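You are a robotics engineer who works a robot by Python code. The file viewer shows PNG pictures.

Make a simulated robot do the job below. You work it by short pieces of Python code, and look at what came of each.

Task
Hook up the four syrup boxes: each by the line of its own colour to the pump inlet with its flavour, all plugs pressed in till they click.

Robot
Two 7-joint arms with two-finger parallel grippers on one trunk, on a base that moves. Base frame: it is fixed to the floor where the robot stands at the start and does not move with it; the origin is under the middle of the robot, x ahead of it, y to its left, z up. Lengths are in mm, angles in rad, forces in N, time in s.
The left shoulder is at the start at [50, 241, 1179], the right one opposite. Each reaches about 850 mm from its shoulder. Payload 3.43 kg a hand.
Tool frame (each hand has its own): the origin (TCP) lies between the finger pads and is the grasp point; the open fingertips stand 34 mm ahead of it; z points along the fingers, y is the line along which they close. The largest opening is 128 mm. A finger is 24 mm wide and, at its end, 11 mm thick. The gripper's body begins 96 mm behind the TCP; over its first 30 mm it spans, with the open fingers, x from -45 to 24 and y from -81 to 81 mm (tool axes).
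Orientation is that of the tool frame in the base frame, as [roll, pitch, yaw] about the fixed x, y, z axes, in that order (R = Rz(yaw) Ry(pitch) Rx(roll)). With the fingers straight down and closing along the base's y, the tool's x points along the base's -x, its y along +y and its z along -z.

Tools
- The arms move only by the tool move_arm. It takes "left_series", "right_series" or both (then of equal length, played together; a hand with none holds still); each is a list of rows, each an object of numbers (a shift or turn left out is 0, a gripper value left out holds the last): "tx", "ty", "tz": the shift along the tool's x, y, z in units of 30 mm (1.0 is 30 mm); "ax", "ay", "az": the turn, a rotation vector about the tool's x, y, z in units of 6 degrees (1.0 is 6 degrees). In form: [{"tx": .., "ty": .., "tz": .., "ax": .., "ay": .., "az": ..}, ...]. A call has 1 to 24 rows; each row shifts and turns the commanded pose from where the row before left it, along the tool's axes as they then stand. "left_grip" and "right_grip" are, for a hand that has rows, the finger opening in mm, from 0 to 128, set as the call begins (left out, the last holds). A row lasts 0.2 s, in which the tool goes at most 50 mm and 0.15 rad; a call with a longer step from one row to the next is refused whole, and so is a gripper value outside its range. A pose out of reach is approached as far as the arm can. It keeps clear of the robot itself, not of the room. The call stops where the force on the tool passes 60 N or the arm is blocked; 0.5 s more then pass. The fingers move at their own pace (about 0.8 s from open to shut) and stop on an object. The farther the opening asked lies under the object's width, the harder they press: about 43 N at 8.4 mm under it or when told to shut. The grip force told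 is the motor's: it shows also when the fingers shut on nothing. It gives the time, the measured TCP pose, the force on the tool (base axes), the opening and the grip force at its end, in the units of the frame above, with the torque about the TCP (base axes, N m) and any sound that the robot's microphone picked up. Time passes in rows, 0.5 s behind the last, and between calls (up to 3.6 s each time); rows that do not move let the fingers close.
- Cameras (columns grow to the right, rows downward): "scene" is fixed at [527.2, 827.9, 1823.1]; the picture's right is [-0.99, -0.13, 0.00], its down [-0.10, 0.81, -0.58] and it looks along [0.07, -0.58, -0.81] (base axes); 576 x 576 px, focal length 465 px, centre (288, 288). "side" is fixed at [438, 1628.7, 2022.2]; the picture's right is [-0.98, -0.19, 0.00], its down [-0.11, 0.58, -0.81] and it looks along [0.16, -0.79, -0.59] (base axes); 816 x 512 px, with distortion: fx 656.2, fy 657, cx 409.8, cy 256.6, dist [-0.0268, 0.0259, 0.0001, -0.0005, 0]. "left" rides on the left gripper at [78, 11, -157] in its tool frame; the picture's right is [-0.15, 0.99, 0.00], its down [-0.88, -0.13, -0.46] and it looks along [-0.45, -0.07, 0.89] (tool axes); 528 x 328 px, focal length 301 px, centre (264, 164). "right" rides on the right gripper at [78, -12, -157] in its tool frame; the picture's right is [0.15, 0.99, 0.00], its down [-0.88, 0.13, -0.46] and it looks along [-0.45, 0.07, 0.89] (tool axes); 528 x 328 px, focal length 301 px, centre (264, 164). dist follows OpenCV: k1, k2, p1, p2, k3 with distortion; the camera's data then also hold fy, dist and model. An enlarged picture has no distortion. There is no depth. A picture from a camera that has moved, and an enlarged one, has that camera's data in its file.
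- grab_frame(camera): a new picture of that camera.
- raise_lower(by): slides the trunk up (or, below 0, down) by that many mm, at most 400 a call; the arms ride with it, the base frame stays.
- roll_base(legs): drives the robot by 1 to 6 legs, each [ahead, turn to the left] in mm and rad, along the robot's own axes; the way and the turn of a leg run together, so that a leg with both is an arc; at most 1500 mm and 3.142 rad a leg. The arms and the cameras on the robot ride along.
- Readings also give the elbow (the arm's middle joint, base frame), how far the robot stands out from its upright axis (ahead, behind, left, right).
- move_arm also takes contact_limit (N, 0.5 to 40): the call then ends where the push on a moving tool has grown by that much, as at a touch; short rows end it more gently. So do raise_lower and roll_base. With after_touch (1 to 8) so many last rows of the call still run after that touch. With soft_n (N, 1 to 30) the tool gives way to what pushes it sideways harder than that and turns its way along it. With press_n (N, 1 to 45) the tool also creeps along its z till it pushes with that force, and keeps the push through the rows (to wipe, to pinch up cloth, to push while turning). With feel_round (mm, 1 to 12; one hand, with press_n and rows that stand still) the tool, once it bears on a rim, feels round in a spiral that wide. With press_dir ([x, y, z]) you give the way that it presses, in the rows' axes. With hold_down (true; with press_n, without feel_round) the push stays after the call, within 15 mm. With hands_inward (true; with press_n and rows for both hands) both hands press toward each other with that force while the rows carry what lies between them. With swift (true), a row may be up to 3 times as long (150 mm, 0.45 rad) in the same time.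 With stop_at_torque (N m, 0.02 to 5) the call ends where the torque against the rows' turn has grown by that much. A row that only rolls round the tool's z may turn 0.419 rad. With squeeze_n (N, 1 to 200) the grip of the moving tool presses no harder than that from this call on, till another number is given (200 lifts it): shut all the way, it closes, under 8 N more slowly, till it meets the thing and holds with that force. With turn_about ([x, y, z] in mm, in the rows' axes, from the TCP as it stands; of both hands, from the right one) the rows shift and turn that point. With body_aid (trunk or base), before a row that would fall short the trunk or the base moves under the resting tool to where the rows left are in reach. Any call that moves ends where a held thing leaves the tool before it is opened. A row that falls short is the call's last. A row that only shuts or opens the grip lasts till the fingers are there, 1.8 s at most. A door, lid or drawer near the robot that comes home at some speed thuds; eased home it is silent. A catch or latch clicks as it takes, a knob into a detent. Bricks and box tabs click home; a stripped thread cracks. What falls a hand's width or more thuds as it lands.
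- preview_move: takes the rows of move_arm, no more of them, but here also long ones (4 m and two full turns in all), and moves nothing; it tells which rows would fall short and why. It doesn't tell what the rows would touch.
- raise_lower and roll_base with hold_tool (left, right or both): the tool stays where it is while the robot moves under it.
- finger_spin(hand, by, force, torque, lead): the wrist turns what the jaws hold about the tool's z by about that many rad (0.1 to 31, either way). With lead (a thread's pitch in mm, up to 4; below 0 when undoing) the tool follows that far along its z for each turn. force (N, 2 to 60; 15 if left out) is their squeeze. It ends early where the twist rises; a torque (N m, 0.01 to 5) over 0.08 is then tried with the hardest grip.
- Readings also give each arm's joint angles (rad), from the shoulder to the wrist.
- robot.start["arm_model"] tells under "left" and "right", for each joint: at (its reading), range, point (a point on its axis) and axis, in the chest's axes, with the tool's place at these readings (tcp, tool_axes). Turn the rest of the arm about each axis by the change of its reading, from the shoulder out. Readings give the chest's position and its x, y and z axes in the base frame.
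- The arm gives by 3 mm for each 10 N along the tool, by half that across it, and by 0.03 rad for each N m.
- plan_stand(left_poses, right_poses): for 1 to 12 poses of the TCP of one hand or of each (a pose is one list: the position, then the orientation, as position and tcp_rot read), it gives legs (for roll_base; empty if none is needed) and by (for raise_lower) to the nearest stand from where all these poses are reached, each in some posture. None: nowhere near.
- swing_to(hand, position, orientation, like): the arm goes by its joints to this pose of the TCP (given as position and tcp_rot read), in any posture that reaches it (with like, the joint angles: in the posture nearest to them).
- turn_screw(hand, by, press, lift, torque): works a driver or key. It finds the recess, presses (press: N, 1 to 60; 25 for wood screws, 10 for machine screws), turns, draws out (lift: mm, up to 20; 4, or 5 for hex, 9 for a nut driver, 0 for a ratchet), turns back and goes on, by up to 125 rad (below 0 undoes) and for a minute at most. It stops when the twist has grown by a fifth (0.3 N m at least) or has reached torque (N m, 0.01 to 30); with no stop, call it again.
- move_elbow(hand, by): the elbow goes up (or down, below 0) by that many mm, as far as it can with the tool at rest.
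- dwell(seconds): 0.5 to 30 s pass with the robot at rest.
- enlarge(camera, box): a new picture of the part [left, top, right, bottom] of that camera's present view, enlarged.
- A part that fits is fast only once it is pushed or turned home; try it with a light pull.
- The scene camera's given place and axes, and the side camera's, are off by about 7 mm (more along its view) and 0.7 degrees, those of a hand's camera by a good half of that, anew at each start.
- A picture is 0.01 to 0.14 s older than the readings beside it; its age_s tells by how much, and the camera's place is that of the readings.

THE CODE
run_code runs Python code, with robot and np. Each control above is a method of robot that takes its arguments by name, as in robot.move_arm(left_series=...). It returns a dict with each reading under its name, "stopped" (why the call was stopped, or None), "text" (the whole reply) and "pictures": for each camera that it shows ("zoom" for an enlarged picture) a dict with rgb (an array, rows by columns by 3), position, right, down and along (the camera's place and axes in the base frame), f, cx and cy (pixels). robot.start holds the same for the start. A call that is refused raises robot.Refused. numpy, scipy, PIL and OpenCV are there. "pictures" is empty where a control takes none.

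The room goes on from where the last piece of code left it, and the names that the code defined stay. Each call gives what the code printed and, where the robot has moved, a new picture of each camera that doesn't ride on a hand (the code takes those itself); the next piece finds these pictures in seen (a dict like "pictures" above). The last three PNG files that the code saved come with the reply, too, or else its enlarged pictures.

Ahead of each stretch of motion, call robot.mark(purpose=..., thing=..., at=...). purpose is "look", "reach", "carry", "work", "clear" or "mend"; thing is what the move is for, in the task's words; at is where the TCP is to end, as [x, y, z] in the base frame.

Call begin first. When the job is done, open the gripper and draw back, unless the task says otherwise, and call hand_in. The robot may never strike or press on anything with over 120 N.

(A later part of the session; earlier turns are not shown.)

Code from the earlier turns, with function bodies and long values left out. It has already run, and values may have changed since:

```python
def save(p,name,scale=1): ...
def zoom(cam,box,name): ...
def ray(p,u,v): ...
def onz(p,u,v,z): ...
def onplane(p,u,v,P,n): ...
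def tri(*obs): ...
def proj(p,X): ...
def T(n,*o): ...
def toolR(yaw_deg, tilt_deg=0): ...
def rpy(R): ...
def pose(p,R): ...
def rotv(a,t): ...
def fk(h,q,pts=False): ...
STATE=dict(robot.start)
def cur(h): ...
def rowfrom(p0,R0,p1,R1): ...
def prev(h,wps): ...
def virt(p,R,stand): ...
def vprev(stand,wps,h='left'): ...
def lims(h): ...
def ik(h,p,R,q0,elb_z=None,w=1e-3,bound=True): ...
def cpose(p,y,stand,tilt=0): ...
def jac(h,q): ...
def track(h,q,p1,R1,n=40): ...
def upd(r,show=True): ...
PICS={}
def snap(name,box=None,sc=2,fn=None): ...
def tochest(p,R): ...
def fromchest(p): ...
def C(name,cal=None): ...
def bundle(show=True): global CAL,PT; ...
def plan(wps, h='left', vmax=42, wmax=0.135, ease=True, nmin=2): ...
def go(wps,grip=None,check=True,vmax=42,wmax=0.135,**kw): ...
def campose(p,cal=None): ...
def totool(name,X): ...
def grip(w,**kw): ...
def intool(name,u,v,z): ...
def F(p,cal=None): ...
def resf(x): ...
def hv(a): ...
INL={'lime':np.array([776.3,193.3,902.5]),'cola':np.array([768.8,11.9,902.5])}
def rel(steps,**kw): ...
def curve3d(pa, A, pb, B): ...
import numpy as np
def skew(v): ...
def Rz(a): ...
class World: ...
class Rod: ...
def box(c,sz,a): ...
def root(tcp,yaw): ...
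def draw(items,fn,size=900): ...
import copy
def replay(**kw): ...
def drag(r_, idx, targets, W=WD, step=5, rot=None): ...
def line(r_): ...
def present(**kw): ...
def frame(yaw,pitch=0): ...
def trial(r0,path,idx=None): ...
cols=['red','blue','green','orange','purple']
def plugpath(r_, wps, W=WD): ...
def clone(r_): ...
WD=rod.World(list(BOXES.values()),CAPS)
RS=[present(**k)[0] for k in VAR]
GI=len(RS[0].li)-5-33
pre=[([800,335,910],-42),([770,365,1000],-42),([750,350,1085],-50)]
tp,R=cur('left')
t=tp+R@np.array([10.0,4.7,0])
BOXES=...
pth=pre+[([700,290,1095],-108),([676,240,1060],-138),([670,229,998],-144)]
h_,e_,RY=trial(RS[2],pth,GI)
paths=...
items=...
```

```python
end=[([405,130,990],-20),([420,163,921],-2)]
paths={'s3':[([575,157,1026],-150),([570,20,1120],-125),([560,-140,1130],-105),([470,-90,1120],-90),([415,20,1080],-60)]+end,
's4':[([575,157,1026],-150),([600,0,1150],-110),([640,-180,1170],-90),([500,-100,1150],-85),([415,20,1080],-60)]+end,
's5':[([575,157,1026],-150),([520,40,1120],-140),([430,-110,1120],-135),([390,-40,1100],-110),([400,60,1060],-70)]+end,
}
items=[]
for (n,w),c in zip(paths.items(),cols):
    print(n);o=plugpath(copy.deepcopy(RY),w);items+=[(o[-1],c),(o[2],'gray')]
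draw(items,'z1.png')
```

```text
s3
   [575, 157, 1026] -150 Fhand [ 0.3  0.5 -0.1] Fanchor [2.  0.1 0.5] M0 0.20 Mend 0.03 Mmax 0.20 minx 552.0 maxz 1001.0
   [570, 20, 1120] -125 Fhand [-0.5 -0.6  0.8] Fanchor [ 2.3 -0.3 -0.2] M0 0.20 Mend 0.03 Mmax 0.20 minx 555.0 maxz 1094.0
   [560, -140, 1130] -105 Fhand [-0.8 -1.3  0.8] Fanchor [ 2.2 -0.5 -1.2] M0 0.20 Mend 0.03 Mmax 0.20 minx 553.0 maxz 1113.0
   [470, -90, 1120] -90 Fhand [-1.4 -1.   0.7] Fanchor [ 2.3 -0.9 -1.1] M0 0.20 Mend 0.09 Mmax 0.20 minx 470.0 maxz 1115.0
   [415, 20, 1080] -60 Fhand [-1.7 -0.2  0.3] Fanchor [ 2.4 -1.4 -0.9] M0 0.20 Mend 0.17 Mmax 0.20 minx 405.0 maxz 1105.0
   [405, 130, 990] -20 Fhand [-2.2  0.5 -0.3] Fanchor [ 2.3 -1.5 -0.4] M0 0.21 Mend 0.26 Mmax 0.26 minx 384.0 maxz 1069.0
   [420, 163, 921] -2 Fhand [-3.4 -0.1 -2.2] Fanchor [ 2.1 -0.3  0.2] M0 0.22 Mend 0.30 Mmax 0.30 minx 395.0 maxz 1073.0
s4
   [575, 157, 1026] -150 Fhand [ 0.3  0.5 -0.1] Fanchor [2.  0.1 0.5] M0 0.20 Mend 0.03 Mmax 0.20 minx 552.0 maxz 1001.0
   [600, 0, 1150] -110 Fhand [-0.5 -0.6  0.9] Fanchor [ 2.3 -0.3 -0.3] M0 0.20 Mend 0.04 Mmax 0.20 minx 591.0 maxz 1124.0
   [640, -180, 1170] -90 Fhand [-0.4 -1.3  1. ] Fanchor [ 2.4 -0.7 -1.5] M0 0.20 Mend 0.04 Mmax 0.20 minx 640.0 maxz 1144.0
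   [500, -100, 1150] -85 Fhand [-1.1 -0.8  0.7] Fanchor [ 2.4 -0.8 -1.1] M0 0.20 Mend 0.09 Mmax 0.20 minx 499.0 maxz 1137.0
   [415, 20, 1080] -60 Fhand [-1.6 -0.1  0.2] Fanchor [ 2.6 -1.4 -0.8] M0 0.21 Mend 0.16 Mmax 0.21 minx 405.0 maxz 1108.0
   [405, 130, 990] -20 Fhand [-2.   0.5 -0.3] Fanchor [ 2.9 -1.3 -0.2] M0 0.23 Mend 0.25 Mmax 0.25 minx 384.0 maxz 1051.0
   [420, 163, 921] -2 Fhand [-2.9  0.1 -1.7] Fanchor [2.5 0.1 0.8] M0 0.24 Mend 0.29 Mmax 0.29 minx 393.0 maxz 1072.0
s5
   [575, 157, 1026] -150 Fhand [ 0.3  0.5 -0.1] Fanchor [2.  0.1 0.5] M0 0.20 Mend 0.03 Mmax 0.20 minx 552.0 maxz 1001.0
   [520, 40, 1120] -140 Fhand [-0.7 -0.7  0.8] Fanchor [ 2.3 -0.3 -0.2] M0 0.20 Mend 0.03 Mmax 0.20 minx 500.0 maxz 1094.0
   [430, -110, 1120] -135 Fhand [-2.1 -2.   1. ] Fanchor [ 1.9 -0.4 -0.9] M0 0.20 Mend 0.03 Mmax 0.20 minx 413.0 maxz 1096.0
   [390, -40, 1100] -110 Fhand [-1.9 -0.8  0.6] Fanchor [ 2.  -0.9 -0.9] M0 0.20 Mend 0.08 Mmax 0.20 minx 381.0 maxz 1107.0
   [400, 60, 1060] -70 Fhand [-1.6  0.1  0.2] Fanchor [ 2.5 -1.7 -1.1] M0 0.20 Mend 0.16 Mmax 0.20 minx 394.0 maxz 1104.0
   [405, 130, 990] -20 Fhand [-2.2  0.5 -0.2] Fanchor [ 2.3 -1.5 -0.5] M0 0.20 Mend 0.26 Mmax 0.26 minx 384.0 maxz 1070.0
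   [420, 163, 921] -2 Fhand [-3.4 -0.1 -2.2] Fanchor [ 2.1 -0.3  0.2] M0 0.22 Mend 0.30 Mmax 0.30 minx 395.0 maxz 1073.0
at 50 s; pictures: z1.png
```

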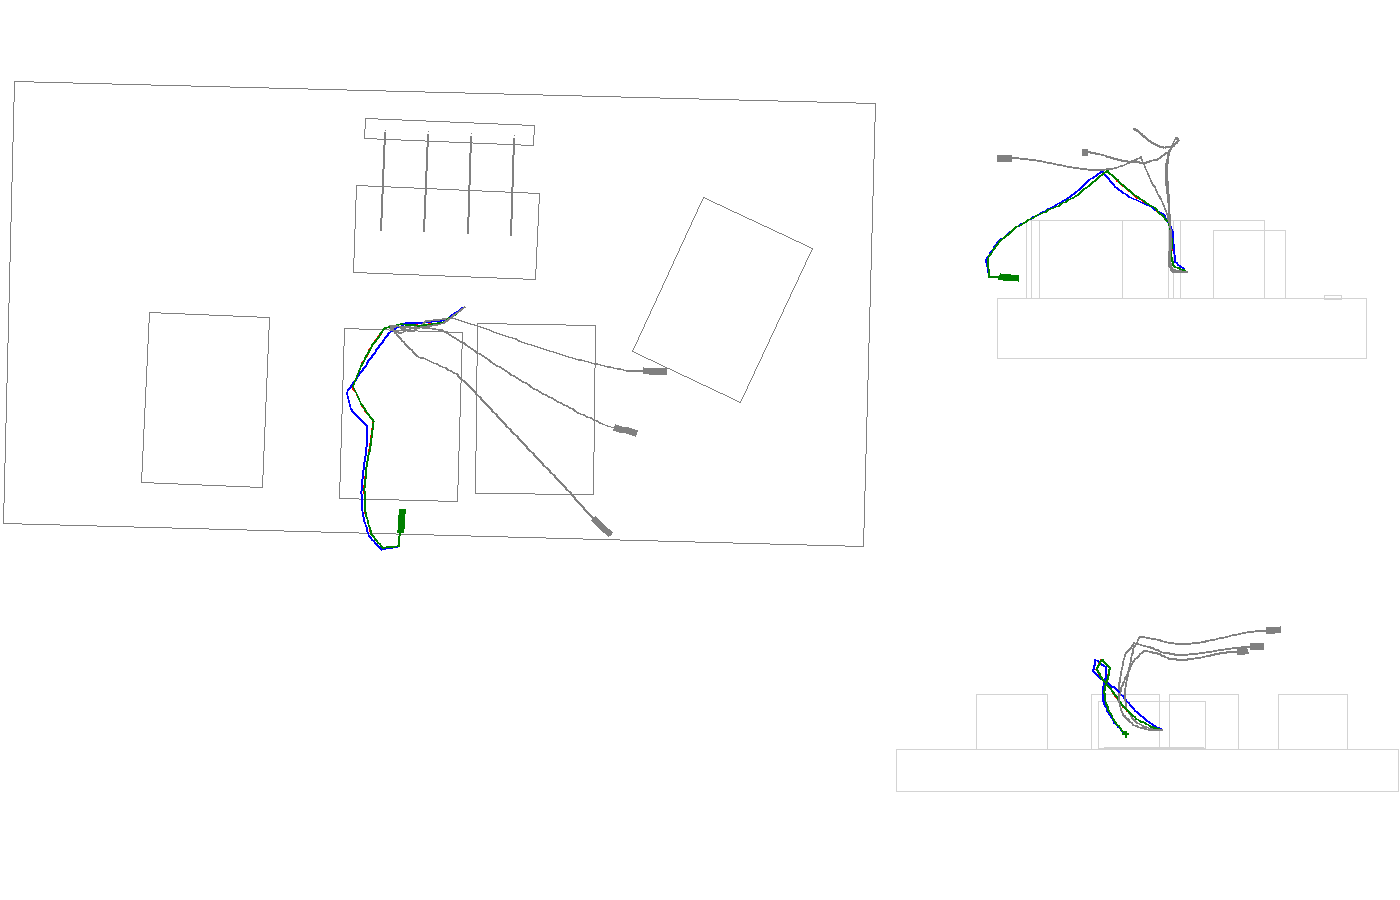

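```python
print('lemon',onplane(C('L0'),518,382,[461.5,163,0],hv(-1.8)[0]),'bottom',onz(C('L0'),441,368,860),onz(C('L0'),598,355,860))
print('cola',onplane(C('L0'),339,407,[468.5,-24,0],hv(-0.6)[0]),onz(C('L0'),423,380,860))
print('lime',onplane(C('L0'),791,369,[482,434,0],hv(-2.4)[0]),onz(C('L0'),696,352,860))
w=[([572,120,1075],-145),([565,10,1120],-125),([545,-120,1128],-105),([465,-85,1118],-88),([415,15,1075],-58),([408,108,985],-14)]
rows,pts=plan(w);print(len(rows),robot.preview_move(left_series=rows)['text'])
```

```text
lemon [461.6  166.11 899.06] bottom [455.91  81.87 860.  ] [464.51 252.31 860.  ]
cola [468.47 -26.66 893.16] [468.05  59.13 860.  ]
lime [482.25 439.97 905.5 ] [476.11 356.84 860.  ]
21 every row is in reach
at 50 s; pictures: scene, side
```

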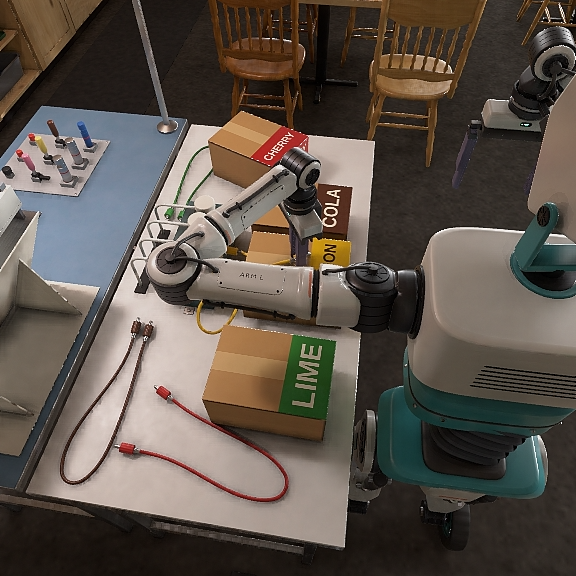

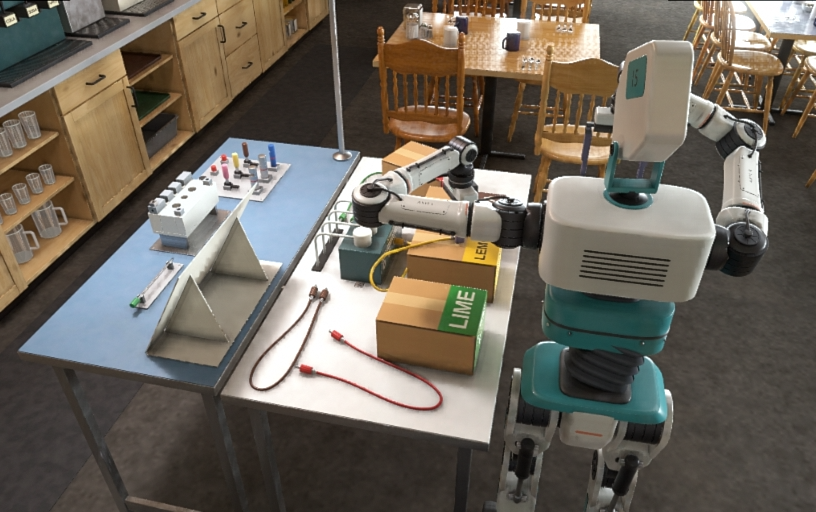

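```python
robot.mark(purpose='carry',thing='second plug of the yellow line to the LEMON box port',at=[425,166,924])
go(w[:-1]+[([410,60,1040],-40)])
snap('d1')
```

```text
t 52.2 stop stopped in row 7 (left hand): the held thing left the tool; the commanded pose is now the measured one L [562.1, -1.7, 1123.8] [-3.133, -0.001, 0.987] F [0.9, 0.0, 0.1] Tq [0.0, 0.0, -0.02] w 0.0 30.7
   q [1.677, 1.08, -1.288, 1.634, 1.66, -1.944, 0.012] elb [705.0, 239.2, 1249.3] base [202.7, 458.8, -1.589] chest [202.2, 458.9, 1225.7]
   * left joints allow a turn about the tool's z of [2.967, -2.967]
   * stopped in row 7 (left hand) the held thing left the tool; the commanded pose is now the measured one
at 52 s; pictures: scene, side, d1.png
```

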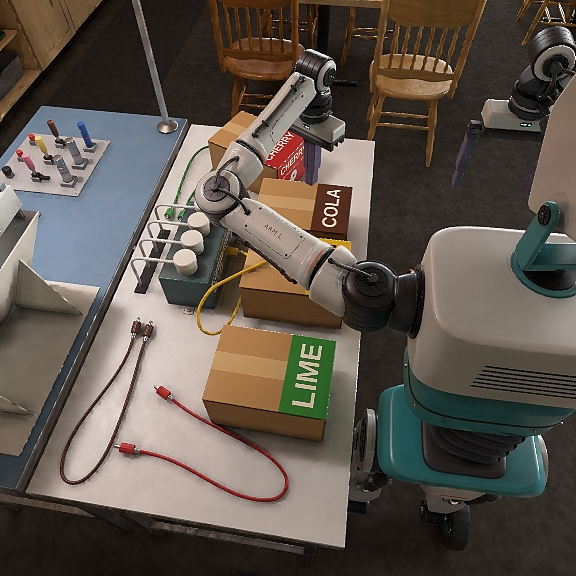

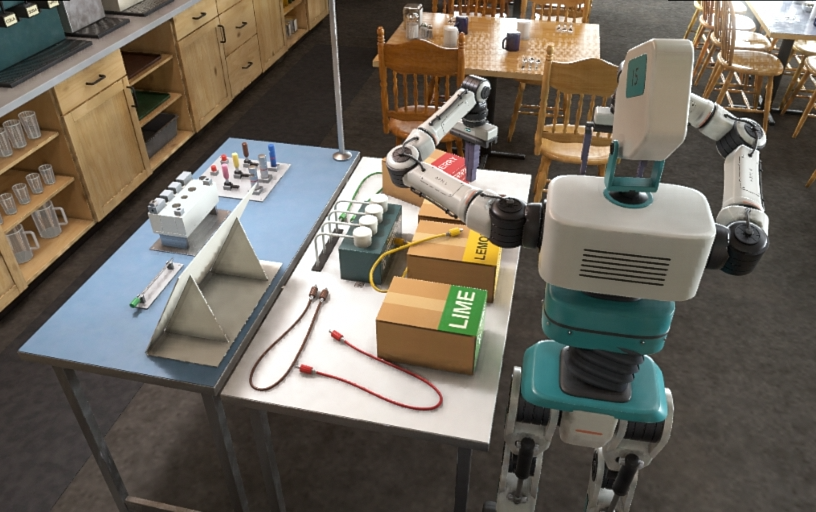

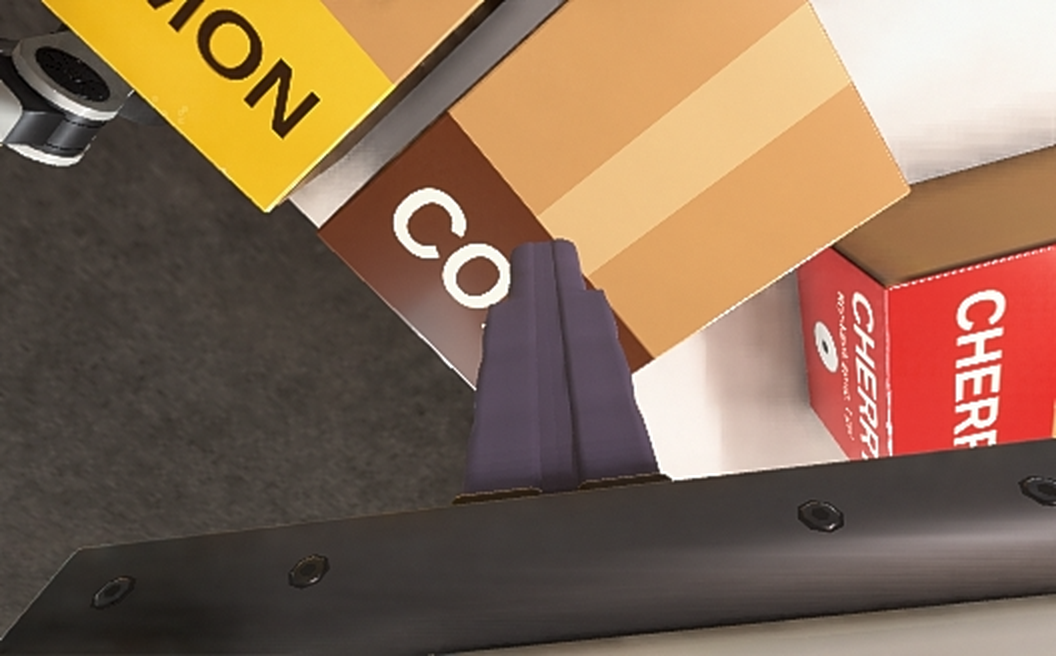

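```python
Y1=zoom('side',[355,205,505,305],'z1.png')
Y2=zoom('scene',[185,215,345,345],'z2.png')
for n,uv in dict(lemFR=(270,211),colFL=(319,233),colRR=(909,189),chFL=(888,288)).items(): print(n,onz(C('d1'),*uv,990))
print(STATE['text'])
```

```text
lemFR [458.52  81.71 990.  ]
colFL [467.66  58.57 990.  ]
colRR [ 696.13 -115.78  990.  ]
chFL [ 664.72 -156.79  990.  ]
time: 52.2
left_position: [562.1, -1.7, 1123.8]
left_tcp_rot: [-3.133, -0.001, 0.987]
left_ft_force: [0.9, 0.0, 0.1]
left_wrist_torque: [0.0, 0.0, -0.02]
left_gripper_width: 0.0
left_gripper_force: 30.7
left_joint angles: [1.677, 1.08, -1.288, 1.634, 1.66, -1.944, 0.012]
left_elbow: [705.0, 239.2, 1249.3]
right_position: [199.4, 87.4, 1221.7]
right_tcp_rot: [-3.139, 0.0, 1.553]
right_ft_force: [0.1, 0.5, -1.0]
right_wrist_torque: [-0.01, 0.0, 0.0]
right_gripper_width: 128.1
right_gripper_force: 0.1
right_joint angles: [1.899, 0.148, -1.197, 1.538, -1.232, 1.981, -1.618]
right_elbow: [-70.6, 123.8, 1331.7]
left joints allow a turn about the tool's z of: [2.967, -2.967]
trunk travel left (down, up): [-398.0, 3.0]
robot x, y, heading: [202.7, 458.8, -1.589]
stands out: [510.0, 280.0, 571.0, 331.0]
chest position: [202.2, 458.9, 1225.7]
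chest axes: [[-0.0177, -0.9998, 0.0005], [0.9998, -0.0177, -0.0002], [0.0002, 0.0005, 1.0]]
stopped in row 7 (left hand): the held thing left the tool; the commanded pose is now the measured one
at 52 s; pictures: z1.png, z2.png
```

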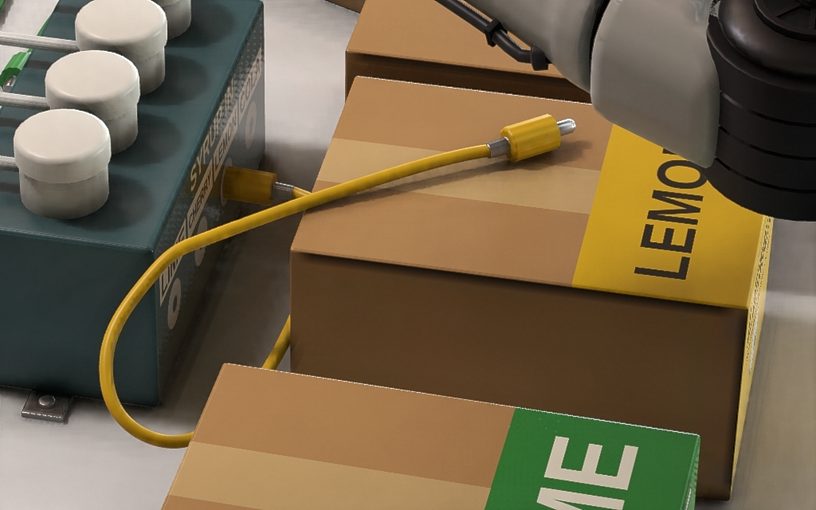

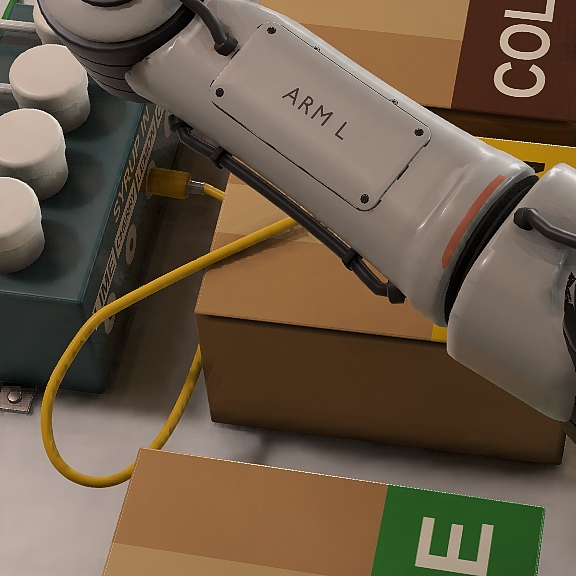

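```python
A=[(298,220),(260,234),(200,264),(150,290),(105,313),(70,350),(48,420),(60,468),(100,482),(130,470)]
B=[(490,150),(440,160),(380,180),(320,198),(250,222),(185,246),(145,282),(115,325),(105,370),(118,412),(150,438),(190,441)]
print(curve3d(F(Y2),A,F(Y1),B))
for z in (1000,1010,1020): print(z,onz(F(Y1),574,125,z),onz(F(Y1),489,150,z))
print(tri((F(Y2),198,355),(F(Y1),289,322)))
```

```text
[[ 645.46  174.04  999.15    0.34]
 [ 668.96  182.39  991.87    0.34]
 [ 702.73  210.92  992.3     0.03]
 [ 828.25  -45.57  604.01    0.15]
 [ 755.53  251.53  987.03    0.11]
 [ 819.17  174.83  825.94    0.08]
 [ 763.18  350.84 1018.03    0.11]
 [ 721.7   435.31 1114.36    0.04]
 [ 748.21  336.93  927.33    0.11]
 [ 676.43  458.74 1160.81    0.37]]
1000 [ 568.19  118.97 1000.  ] [ 610.05  151.54 1000.  ]
1010 [ 566.89  133.75 1010.  ] [ 608.34  166.   1010.  ]
1020 [ 565.59  148.53 1020.  ] [ 606.63  180.46 1020.  ]
(array([701.73, 244.92, 940.59]), [0.5, 0.5])
at 52 s; pictures: none, as the robot has not moved
```

```python
robot.mark(purpose='mend',thing='second plug of the yellow line, which slipped from the fingers',at=[591,144,1027])
go([([585,115,1105],-138),([591,144,1066],-143)],grip=38)
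snap('d2');snap('d2z',[215,90,335,180],2,'z1.png')
Y1=zoom('side',[400,205,500,265],'z2.png')
```

```text
t 53.8 stop None L [591.8, 143.9, 1064.8] [3.14, -0.001, 0.647] F [0.1, 0.3, -0.2] Tq [-0.02, -0.01, 0.01] w 38.0 0.0
   q [1.578, 1.6, -1.304, 2.213, 1.735, -1.789, -0.276] elb [751.7, 389.1, 1229.9] base [202.6, 458.6, -1.589] chest [202.9, 458.4, 1226.3]
   * left joints allow a turn about the tool's z of [2.618, -3.142]
at 54 s; pictures: scene, side, d2.png, z1.png, z2.png
```

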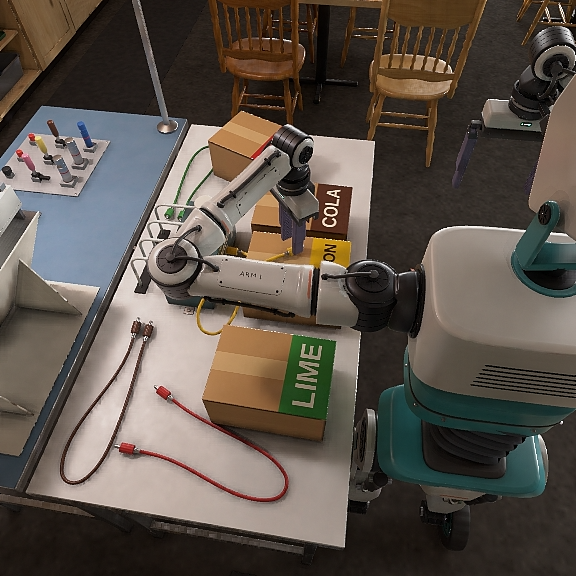

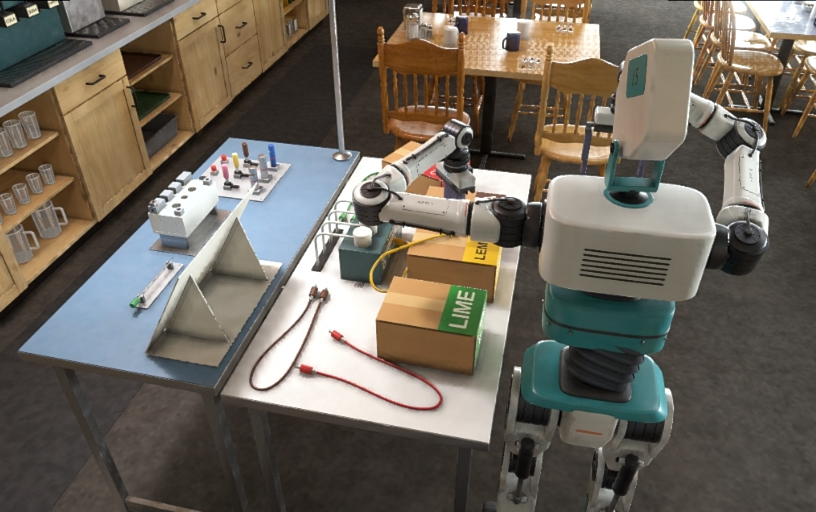

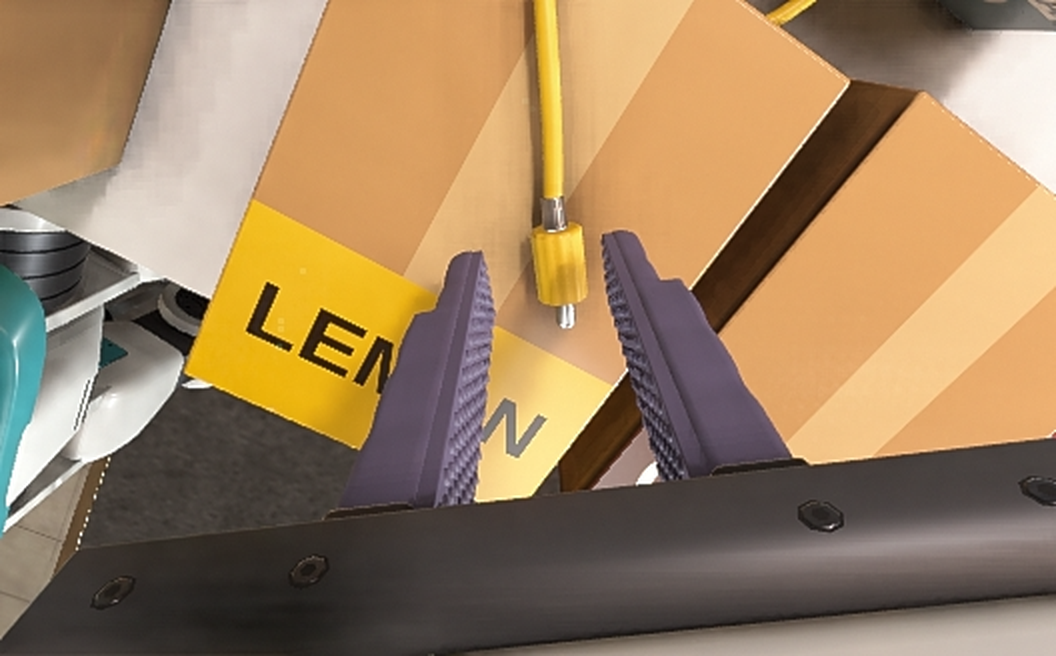

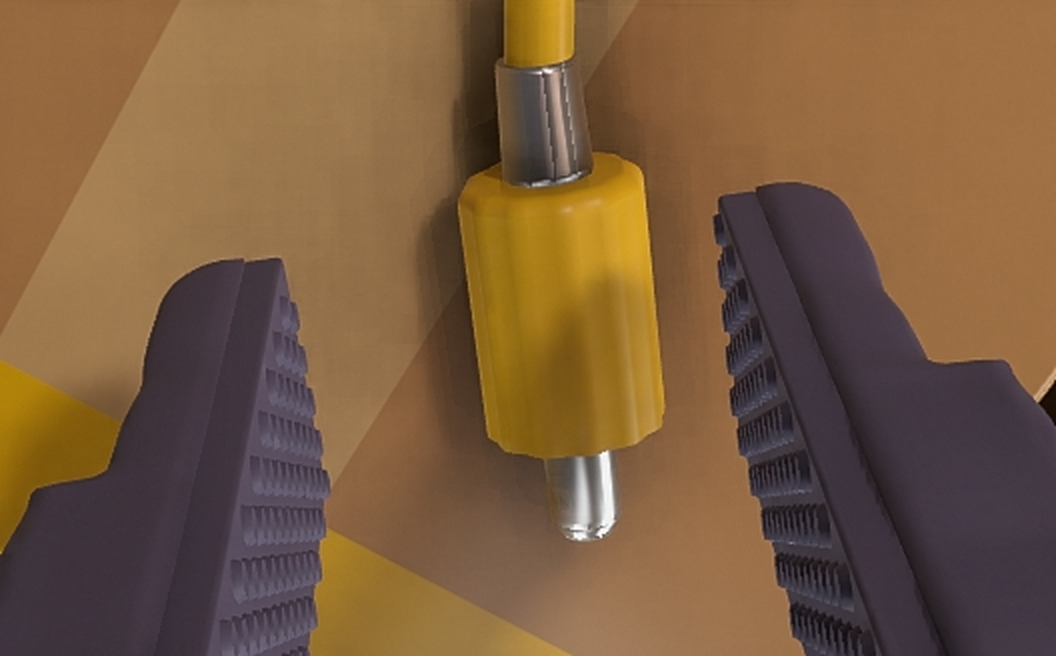

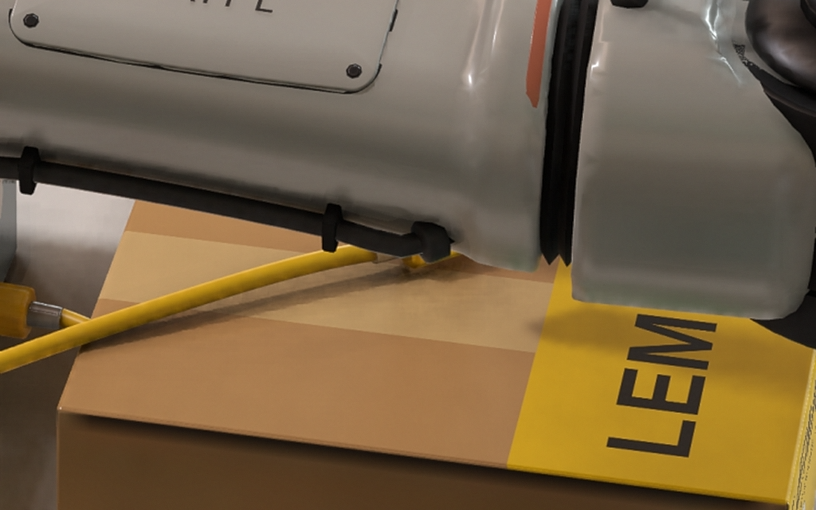

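```python
def meas(name,rl,rr,fl,fr,tip,z):
    P=[intool(name,*uv,z) for uv in (rl,rr,fl,fr,tip)]
    r_=(P[0]+P[1])/2;f_=(P[2]+P[3])/2;d=f_-r_
    return 'wr %.2f wf %.2f len %.2f tip %s front %s ang %.1f'%(np.linalg.norm(P[0]-P[1]),np.linalg.norm(P[2]-P[3]),np.linalg.norm(P[4]-r_),P[4],f_,np.degrees(np.arctan2(d[1],-d[0])))
print(meas('a2z',(520,112),(688,88),(556,338),(717,314),(649,420),90.1))
print(meas('a4z',(400,118),(613,85),(440,385),(643,365),(553,488),24.5))
print(meas('c6y',(445,120),(666,110),(448,398),(657,395),(552,520),30.5))
for z in (58,62,66): print(z,meas('d2z',(459,205),(645,183),(487,437),(665,417),(587,528),z))
print(campose(PICS['d2z'])[3])
```

```text
wr 19.11 wf 19.24 len 39.53 tip [-27.65   1.14  90.1 ] front [-15.48   1.17  90.1 ] ang 0.3
wr 18.64 wf 18.77 len 39.04 tip [-29.01  -0.53  24.5 ] front [-16.9   -0.12  24.5 ] ang -0.7
wr 19.22 wf 19.33 len 39.68 tip [-20.1    0.76  30.5 ] front [-7.33  2.4  30.5 ] ang -7.6
58 wr 18.83 wf 18.96 len 37.96 tip [-31.57   4.47  58.  ] front [-19.49   4.69  58.  ] ang -1.4
62 wr 19.19 wf 19.32 len 38.67 tip [-33.61   4.48  62.  ] front [-21.29   4.7   62.  ] ang -1.4
66 wr 19.54 wf 19.67 len 39.38 tip [-35.64   4.49  66.  ] front [-23.1    4.72  66.  ] ang -1.4
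[ 591.45  143.22 1063.51]
at 54 s; pictures: none, as the robot has not moved
```

```python
tp,R=cur('left');t=tp+R@np.array([-3.3,4.8,0]);t[2]=1025.3
go([(t,-144.3)],check=False,vmax=22,grip=30)
grip(0)
snap('d3z',[215,115,335,205],2,'z1.png')
```

```text
t 54.9 stop None L [591.5, 138.2, 1025.5] [-3.14, -0.001, 0.625] F [-0.3, 1.2, 0.2] Tq [0.01, 0.0, 0.02] w 29.9 0.0
   q [1.496, 1.606, -1.367, 2.218, 1.651, -1.674, -0.311] elb [752.8, 390.1, 1231.3] base [202.6, 458.6, -1.589] chest [202.9, 458.4, 1226.3]
   * left joints allow a turn about the tool's z of [2.618, -3.316]
t 55.7 stop None L [591.4, 138.3, 1025.6] [3.141, -0.001, 0.625] F [1.0, 0.6, 0.4] Tq [0.02, 0.0, -0.01] w 17.2 43.4
   q [1.496, 1.606, -1.367, 2.218, 1.651, -1.674, -0.311] elb [752.8, 390.1, 1231.3] base [202.6, 458.6, -1.589] chest [202.9, 458.4, 1226.3]
   * left_mean force [0.02, -0.16, 0.32]
   * right_mean force [-0.03, -0.03, -0.08]
   * left joints allow a turn about the tool's z of [2.618, -3.316]
at 56 s; pictures: scene, side, z1.png
```

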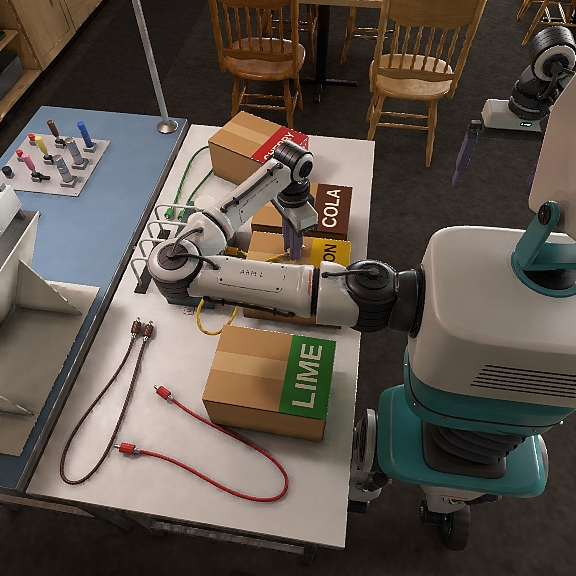

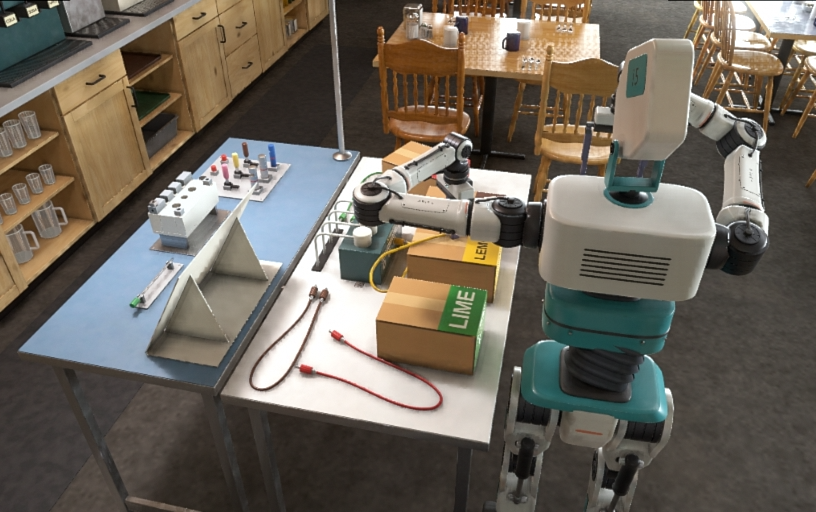

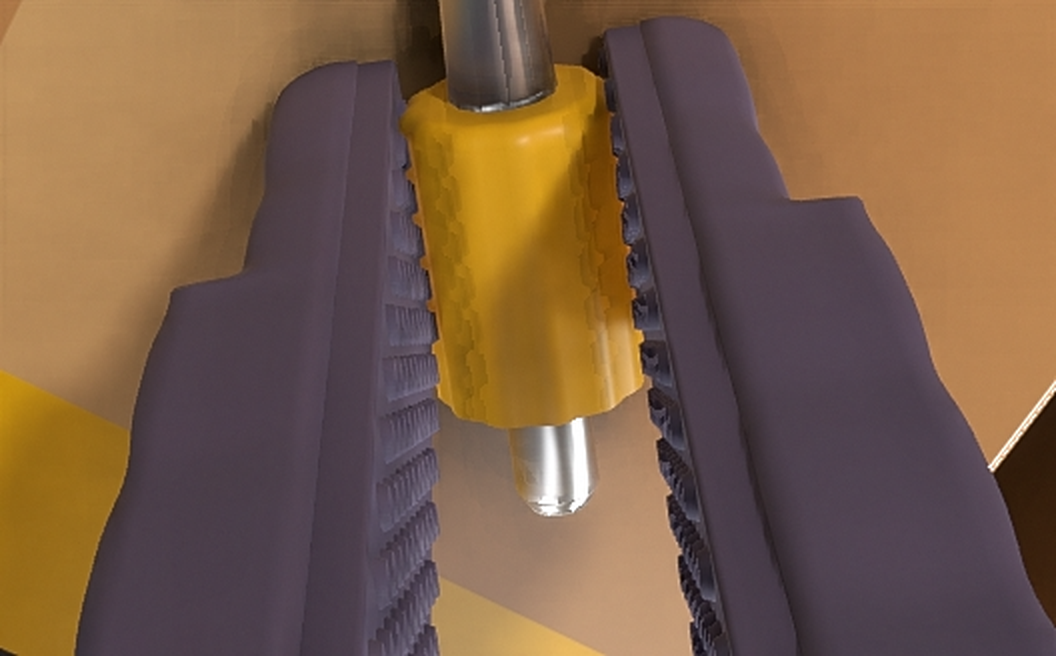

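```python
robot.mark(purpose='carry',thing='second plug of the yellow line to the LEMON box port',at=[425,166,924])
go([([586,122,1058],-142),([578,85,1088],-136)],vmax=16)
snap('d4z',[215,115,335,205],2,'z1.png');snap('d4')
```

```text
t 57.4 stop None L [579.2, 84.7, 1087.4] [-3.138, 0.002, 0.76] F [0.4, 0.8, -0.9] Tq [0.0, 0.0, -0.03] w 17.2 43.0
   q [1.607, 1.381, -1.29, 2.007, 1.719, -1.854, -0.145] elb [741.9, 321.6, 1237.4] base [202.6, 458.6, -1.589] chest [202.1, 458.2, 1228.8]
   * left joints allow a turn about the tool's z of [2.793, -3.142]
at 57 s; pictures: scene, side, z1.png, d4.png
```

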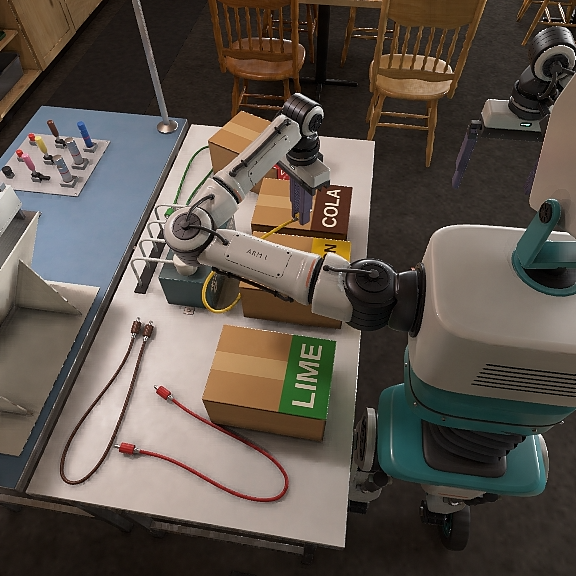

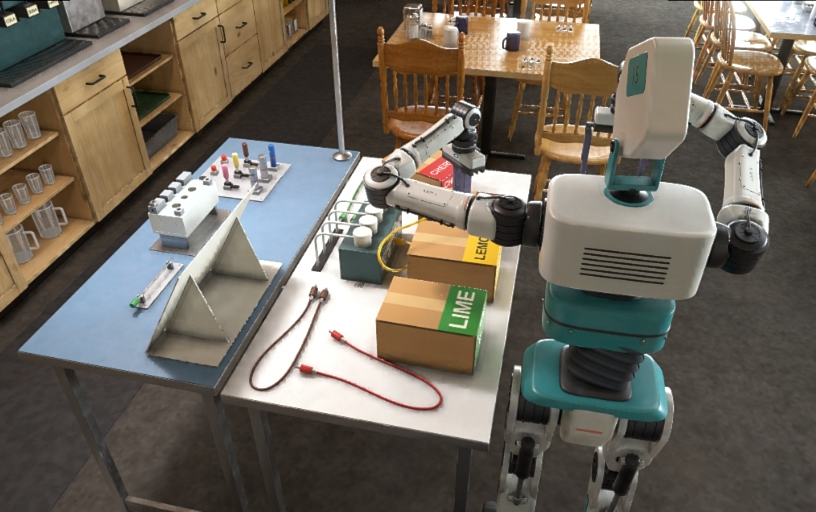

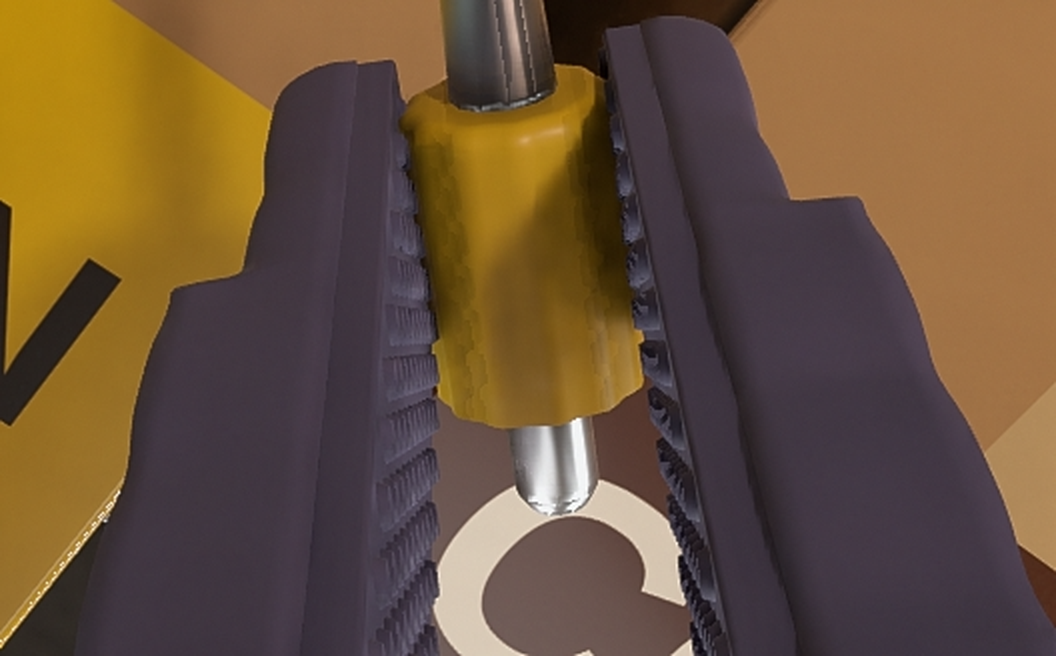

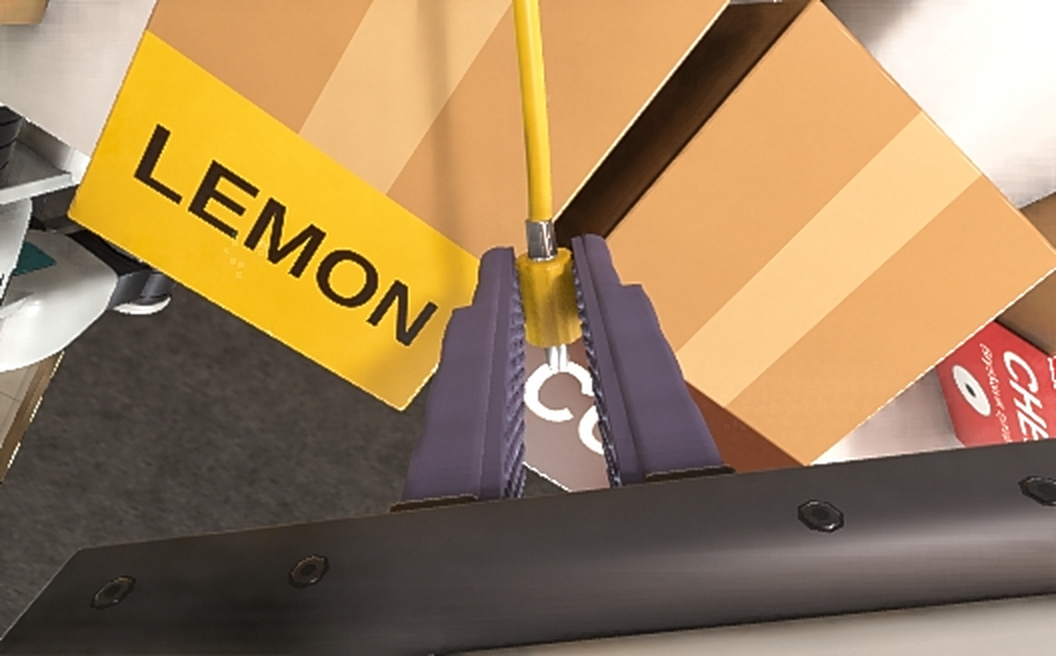

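```python
go([([565,0,1120],-124),([540,-110,1128],-105),([470,-85,1120],-88)],vmax=26)
snap('d5z',[215,115,335,205],2,'z1.png')
```

```text
t 60.4 stop None L [471.7, -85.8, 1120.3] [-3.141, -0.001, 1.608] F [0.6, 0.5, -0.7] Tq [-0.01, -0.04, -0.12] w 17.2 43.0
   q [1.742, 0.71, -1.424, 1.311, 1.634, -1.854, 0.672] elb [623.4, 158.6, 1272.2] base [202.6, 458.6, -1.589] chest [201.1, 458.9, 1228.3]
   * left joints allow a turn about the tool's z of [3.665, -2.269]
at 60 s; pictures: scene, side, z1.png
```

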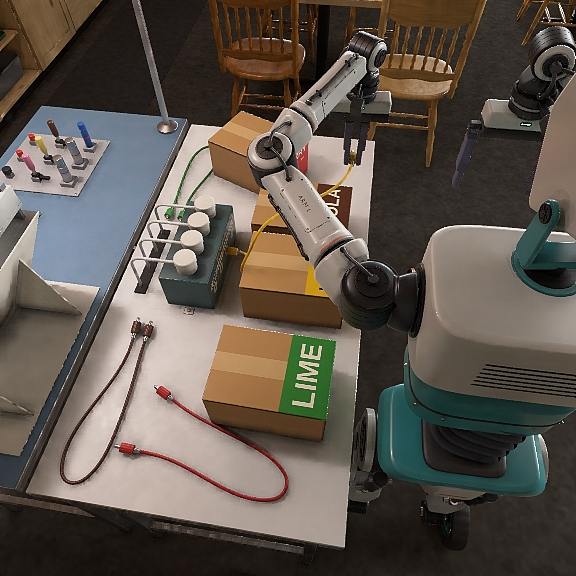

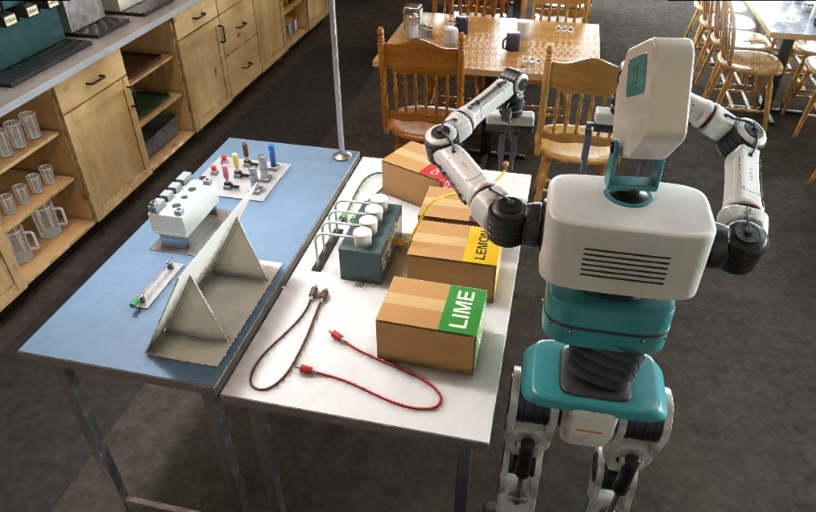

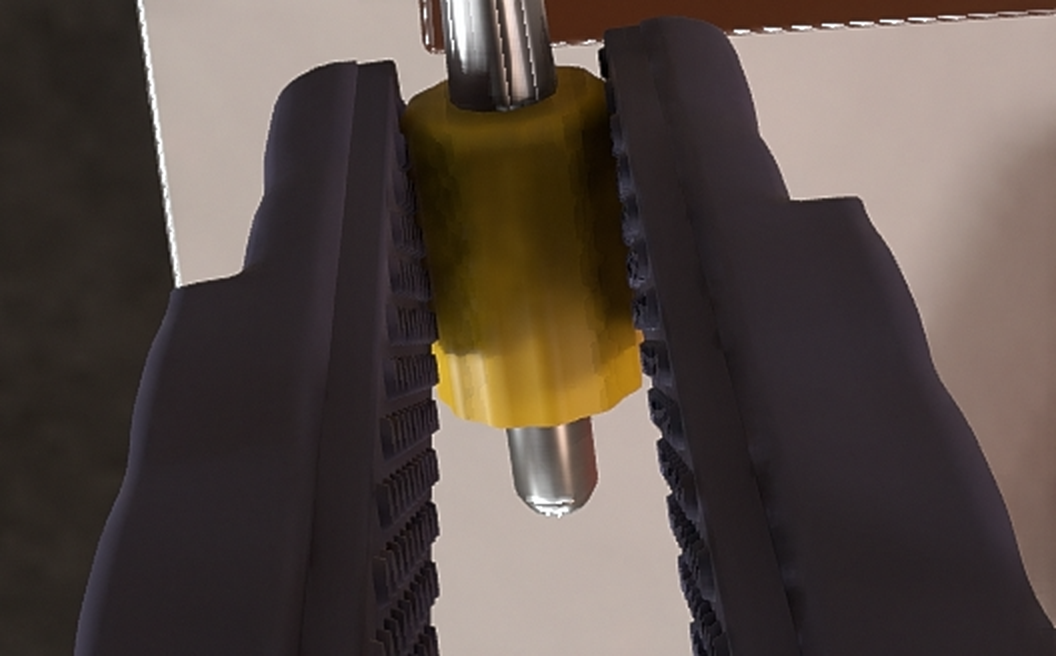

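```python
go([([420,10,1080],-58),([408,80,1015],-26),([408,112,965],-10)],vmax=28)
snap('d6')
```

```text
t 63.3 stop None L [406.1, 112.8, 963.0] [3.139, 0.002, 2.969] F [0.8, -0.4, -0.2] Tq [-0.15, 0.03, -0.09] w 17.2 42.9
   q [1.506, 0.993, -1.592, 2.265, 1.497, -1.539, 2.69] elb [691.7, 213.8, 1209.9] base [202.6, 458.6, -1.589] chest [201.8, 458.2, 1224.1]
   * left joints allow a turn about the tool's z of [5.585, -0.175]
at 64 s; pictures: scene, side, d6.png
```

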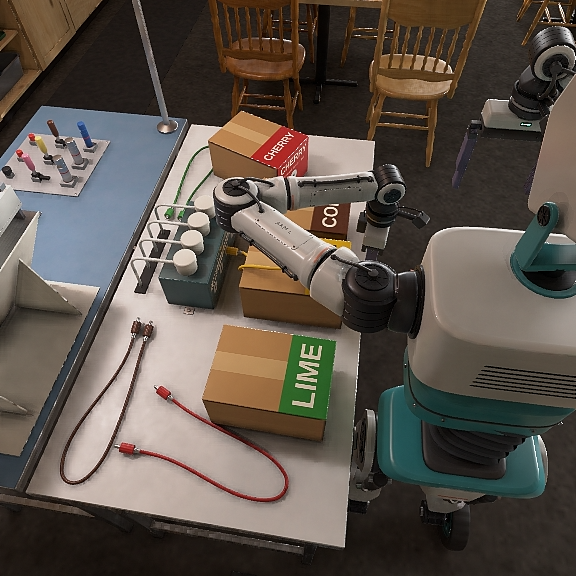

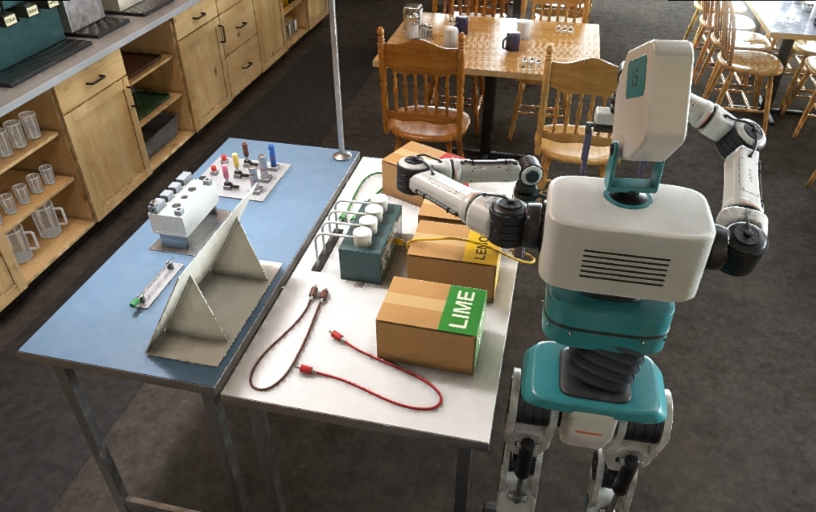

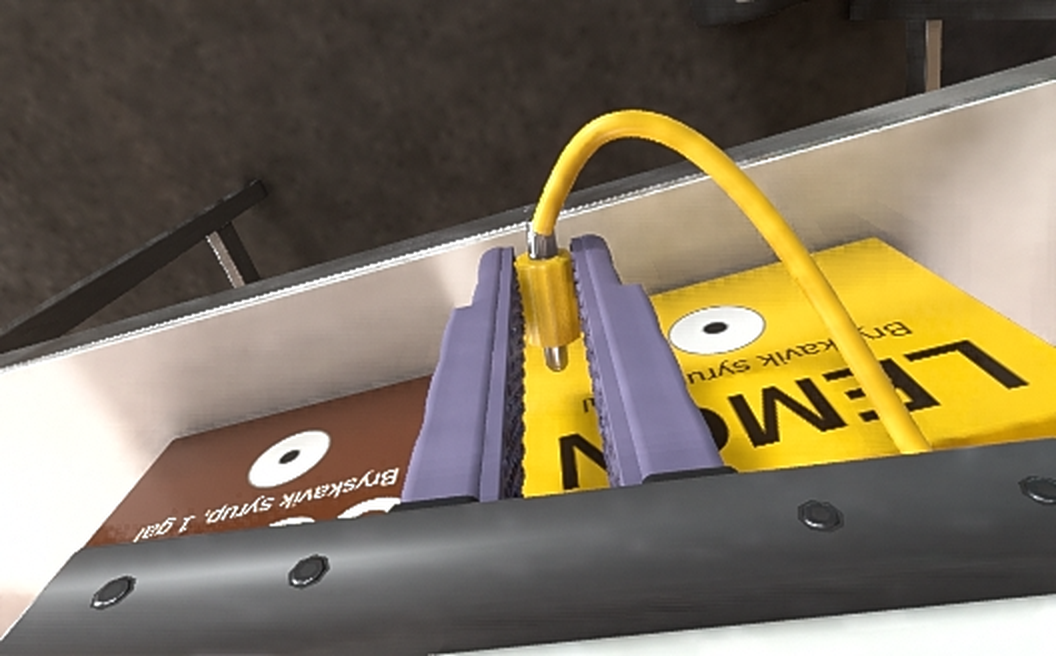

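```python
snap('d6a',[315,110,450,195],2,'z1.png');snap('d6b',[75,180,215,270],2,'z2.png');snap('d6z',[215,115,335,205],2,'z3.png')
```

```text
at 66 s; pictures: z1.png, z2.png, z3.png
```

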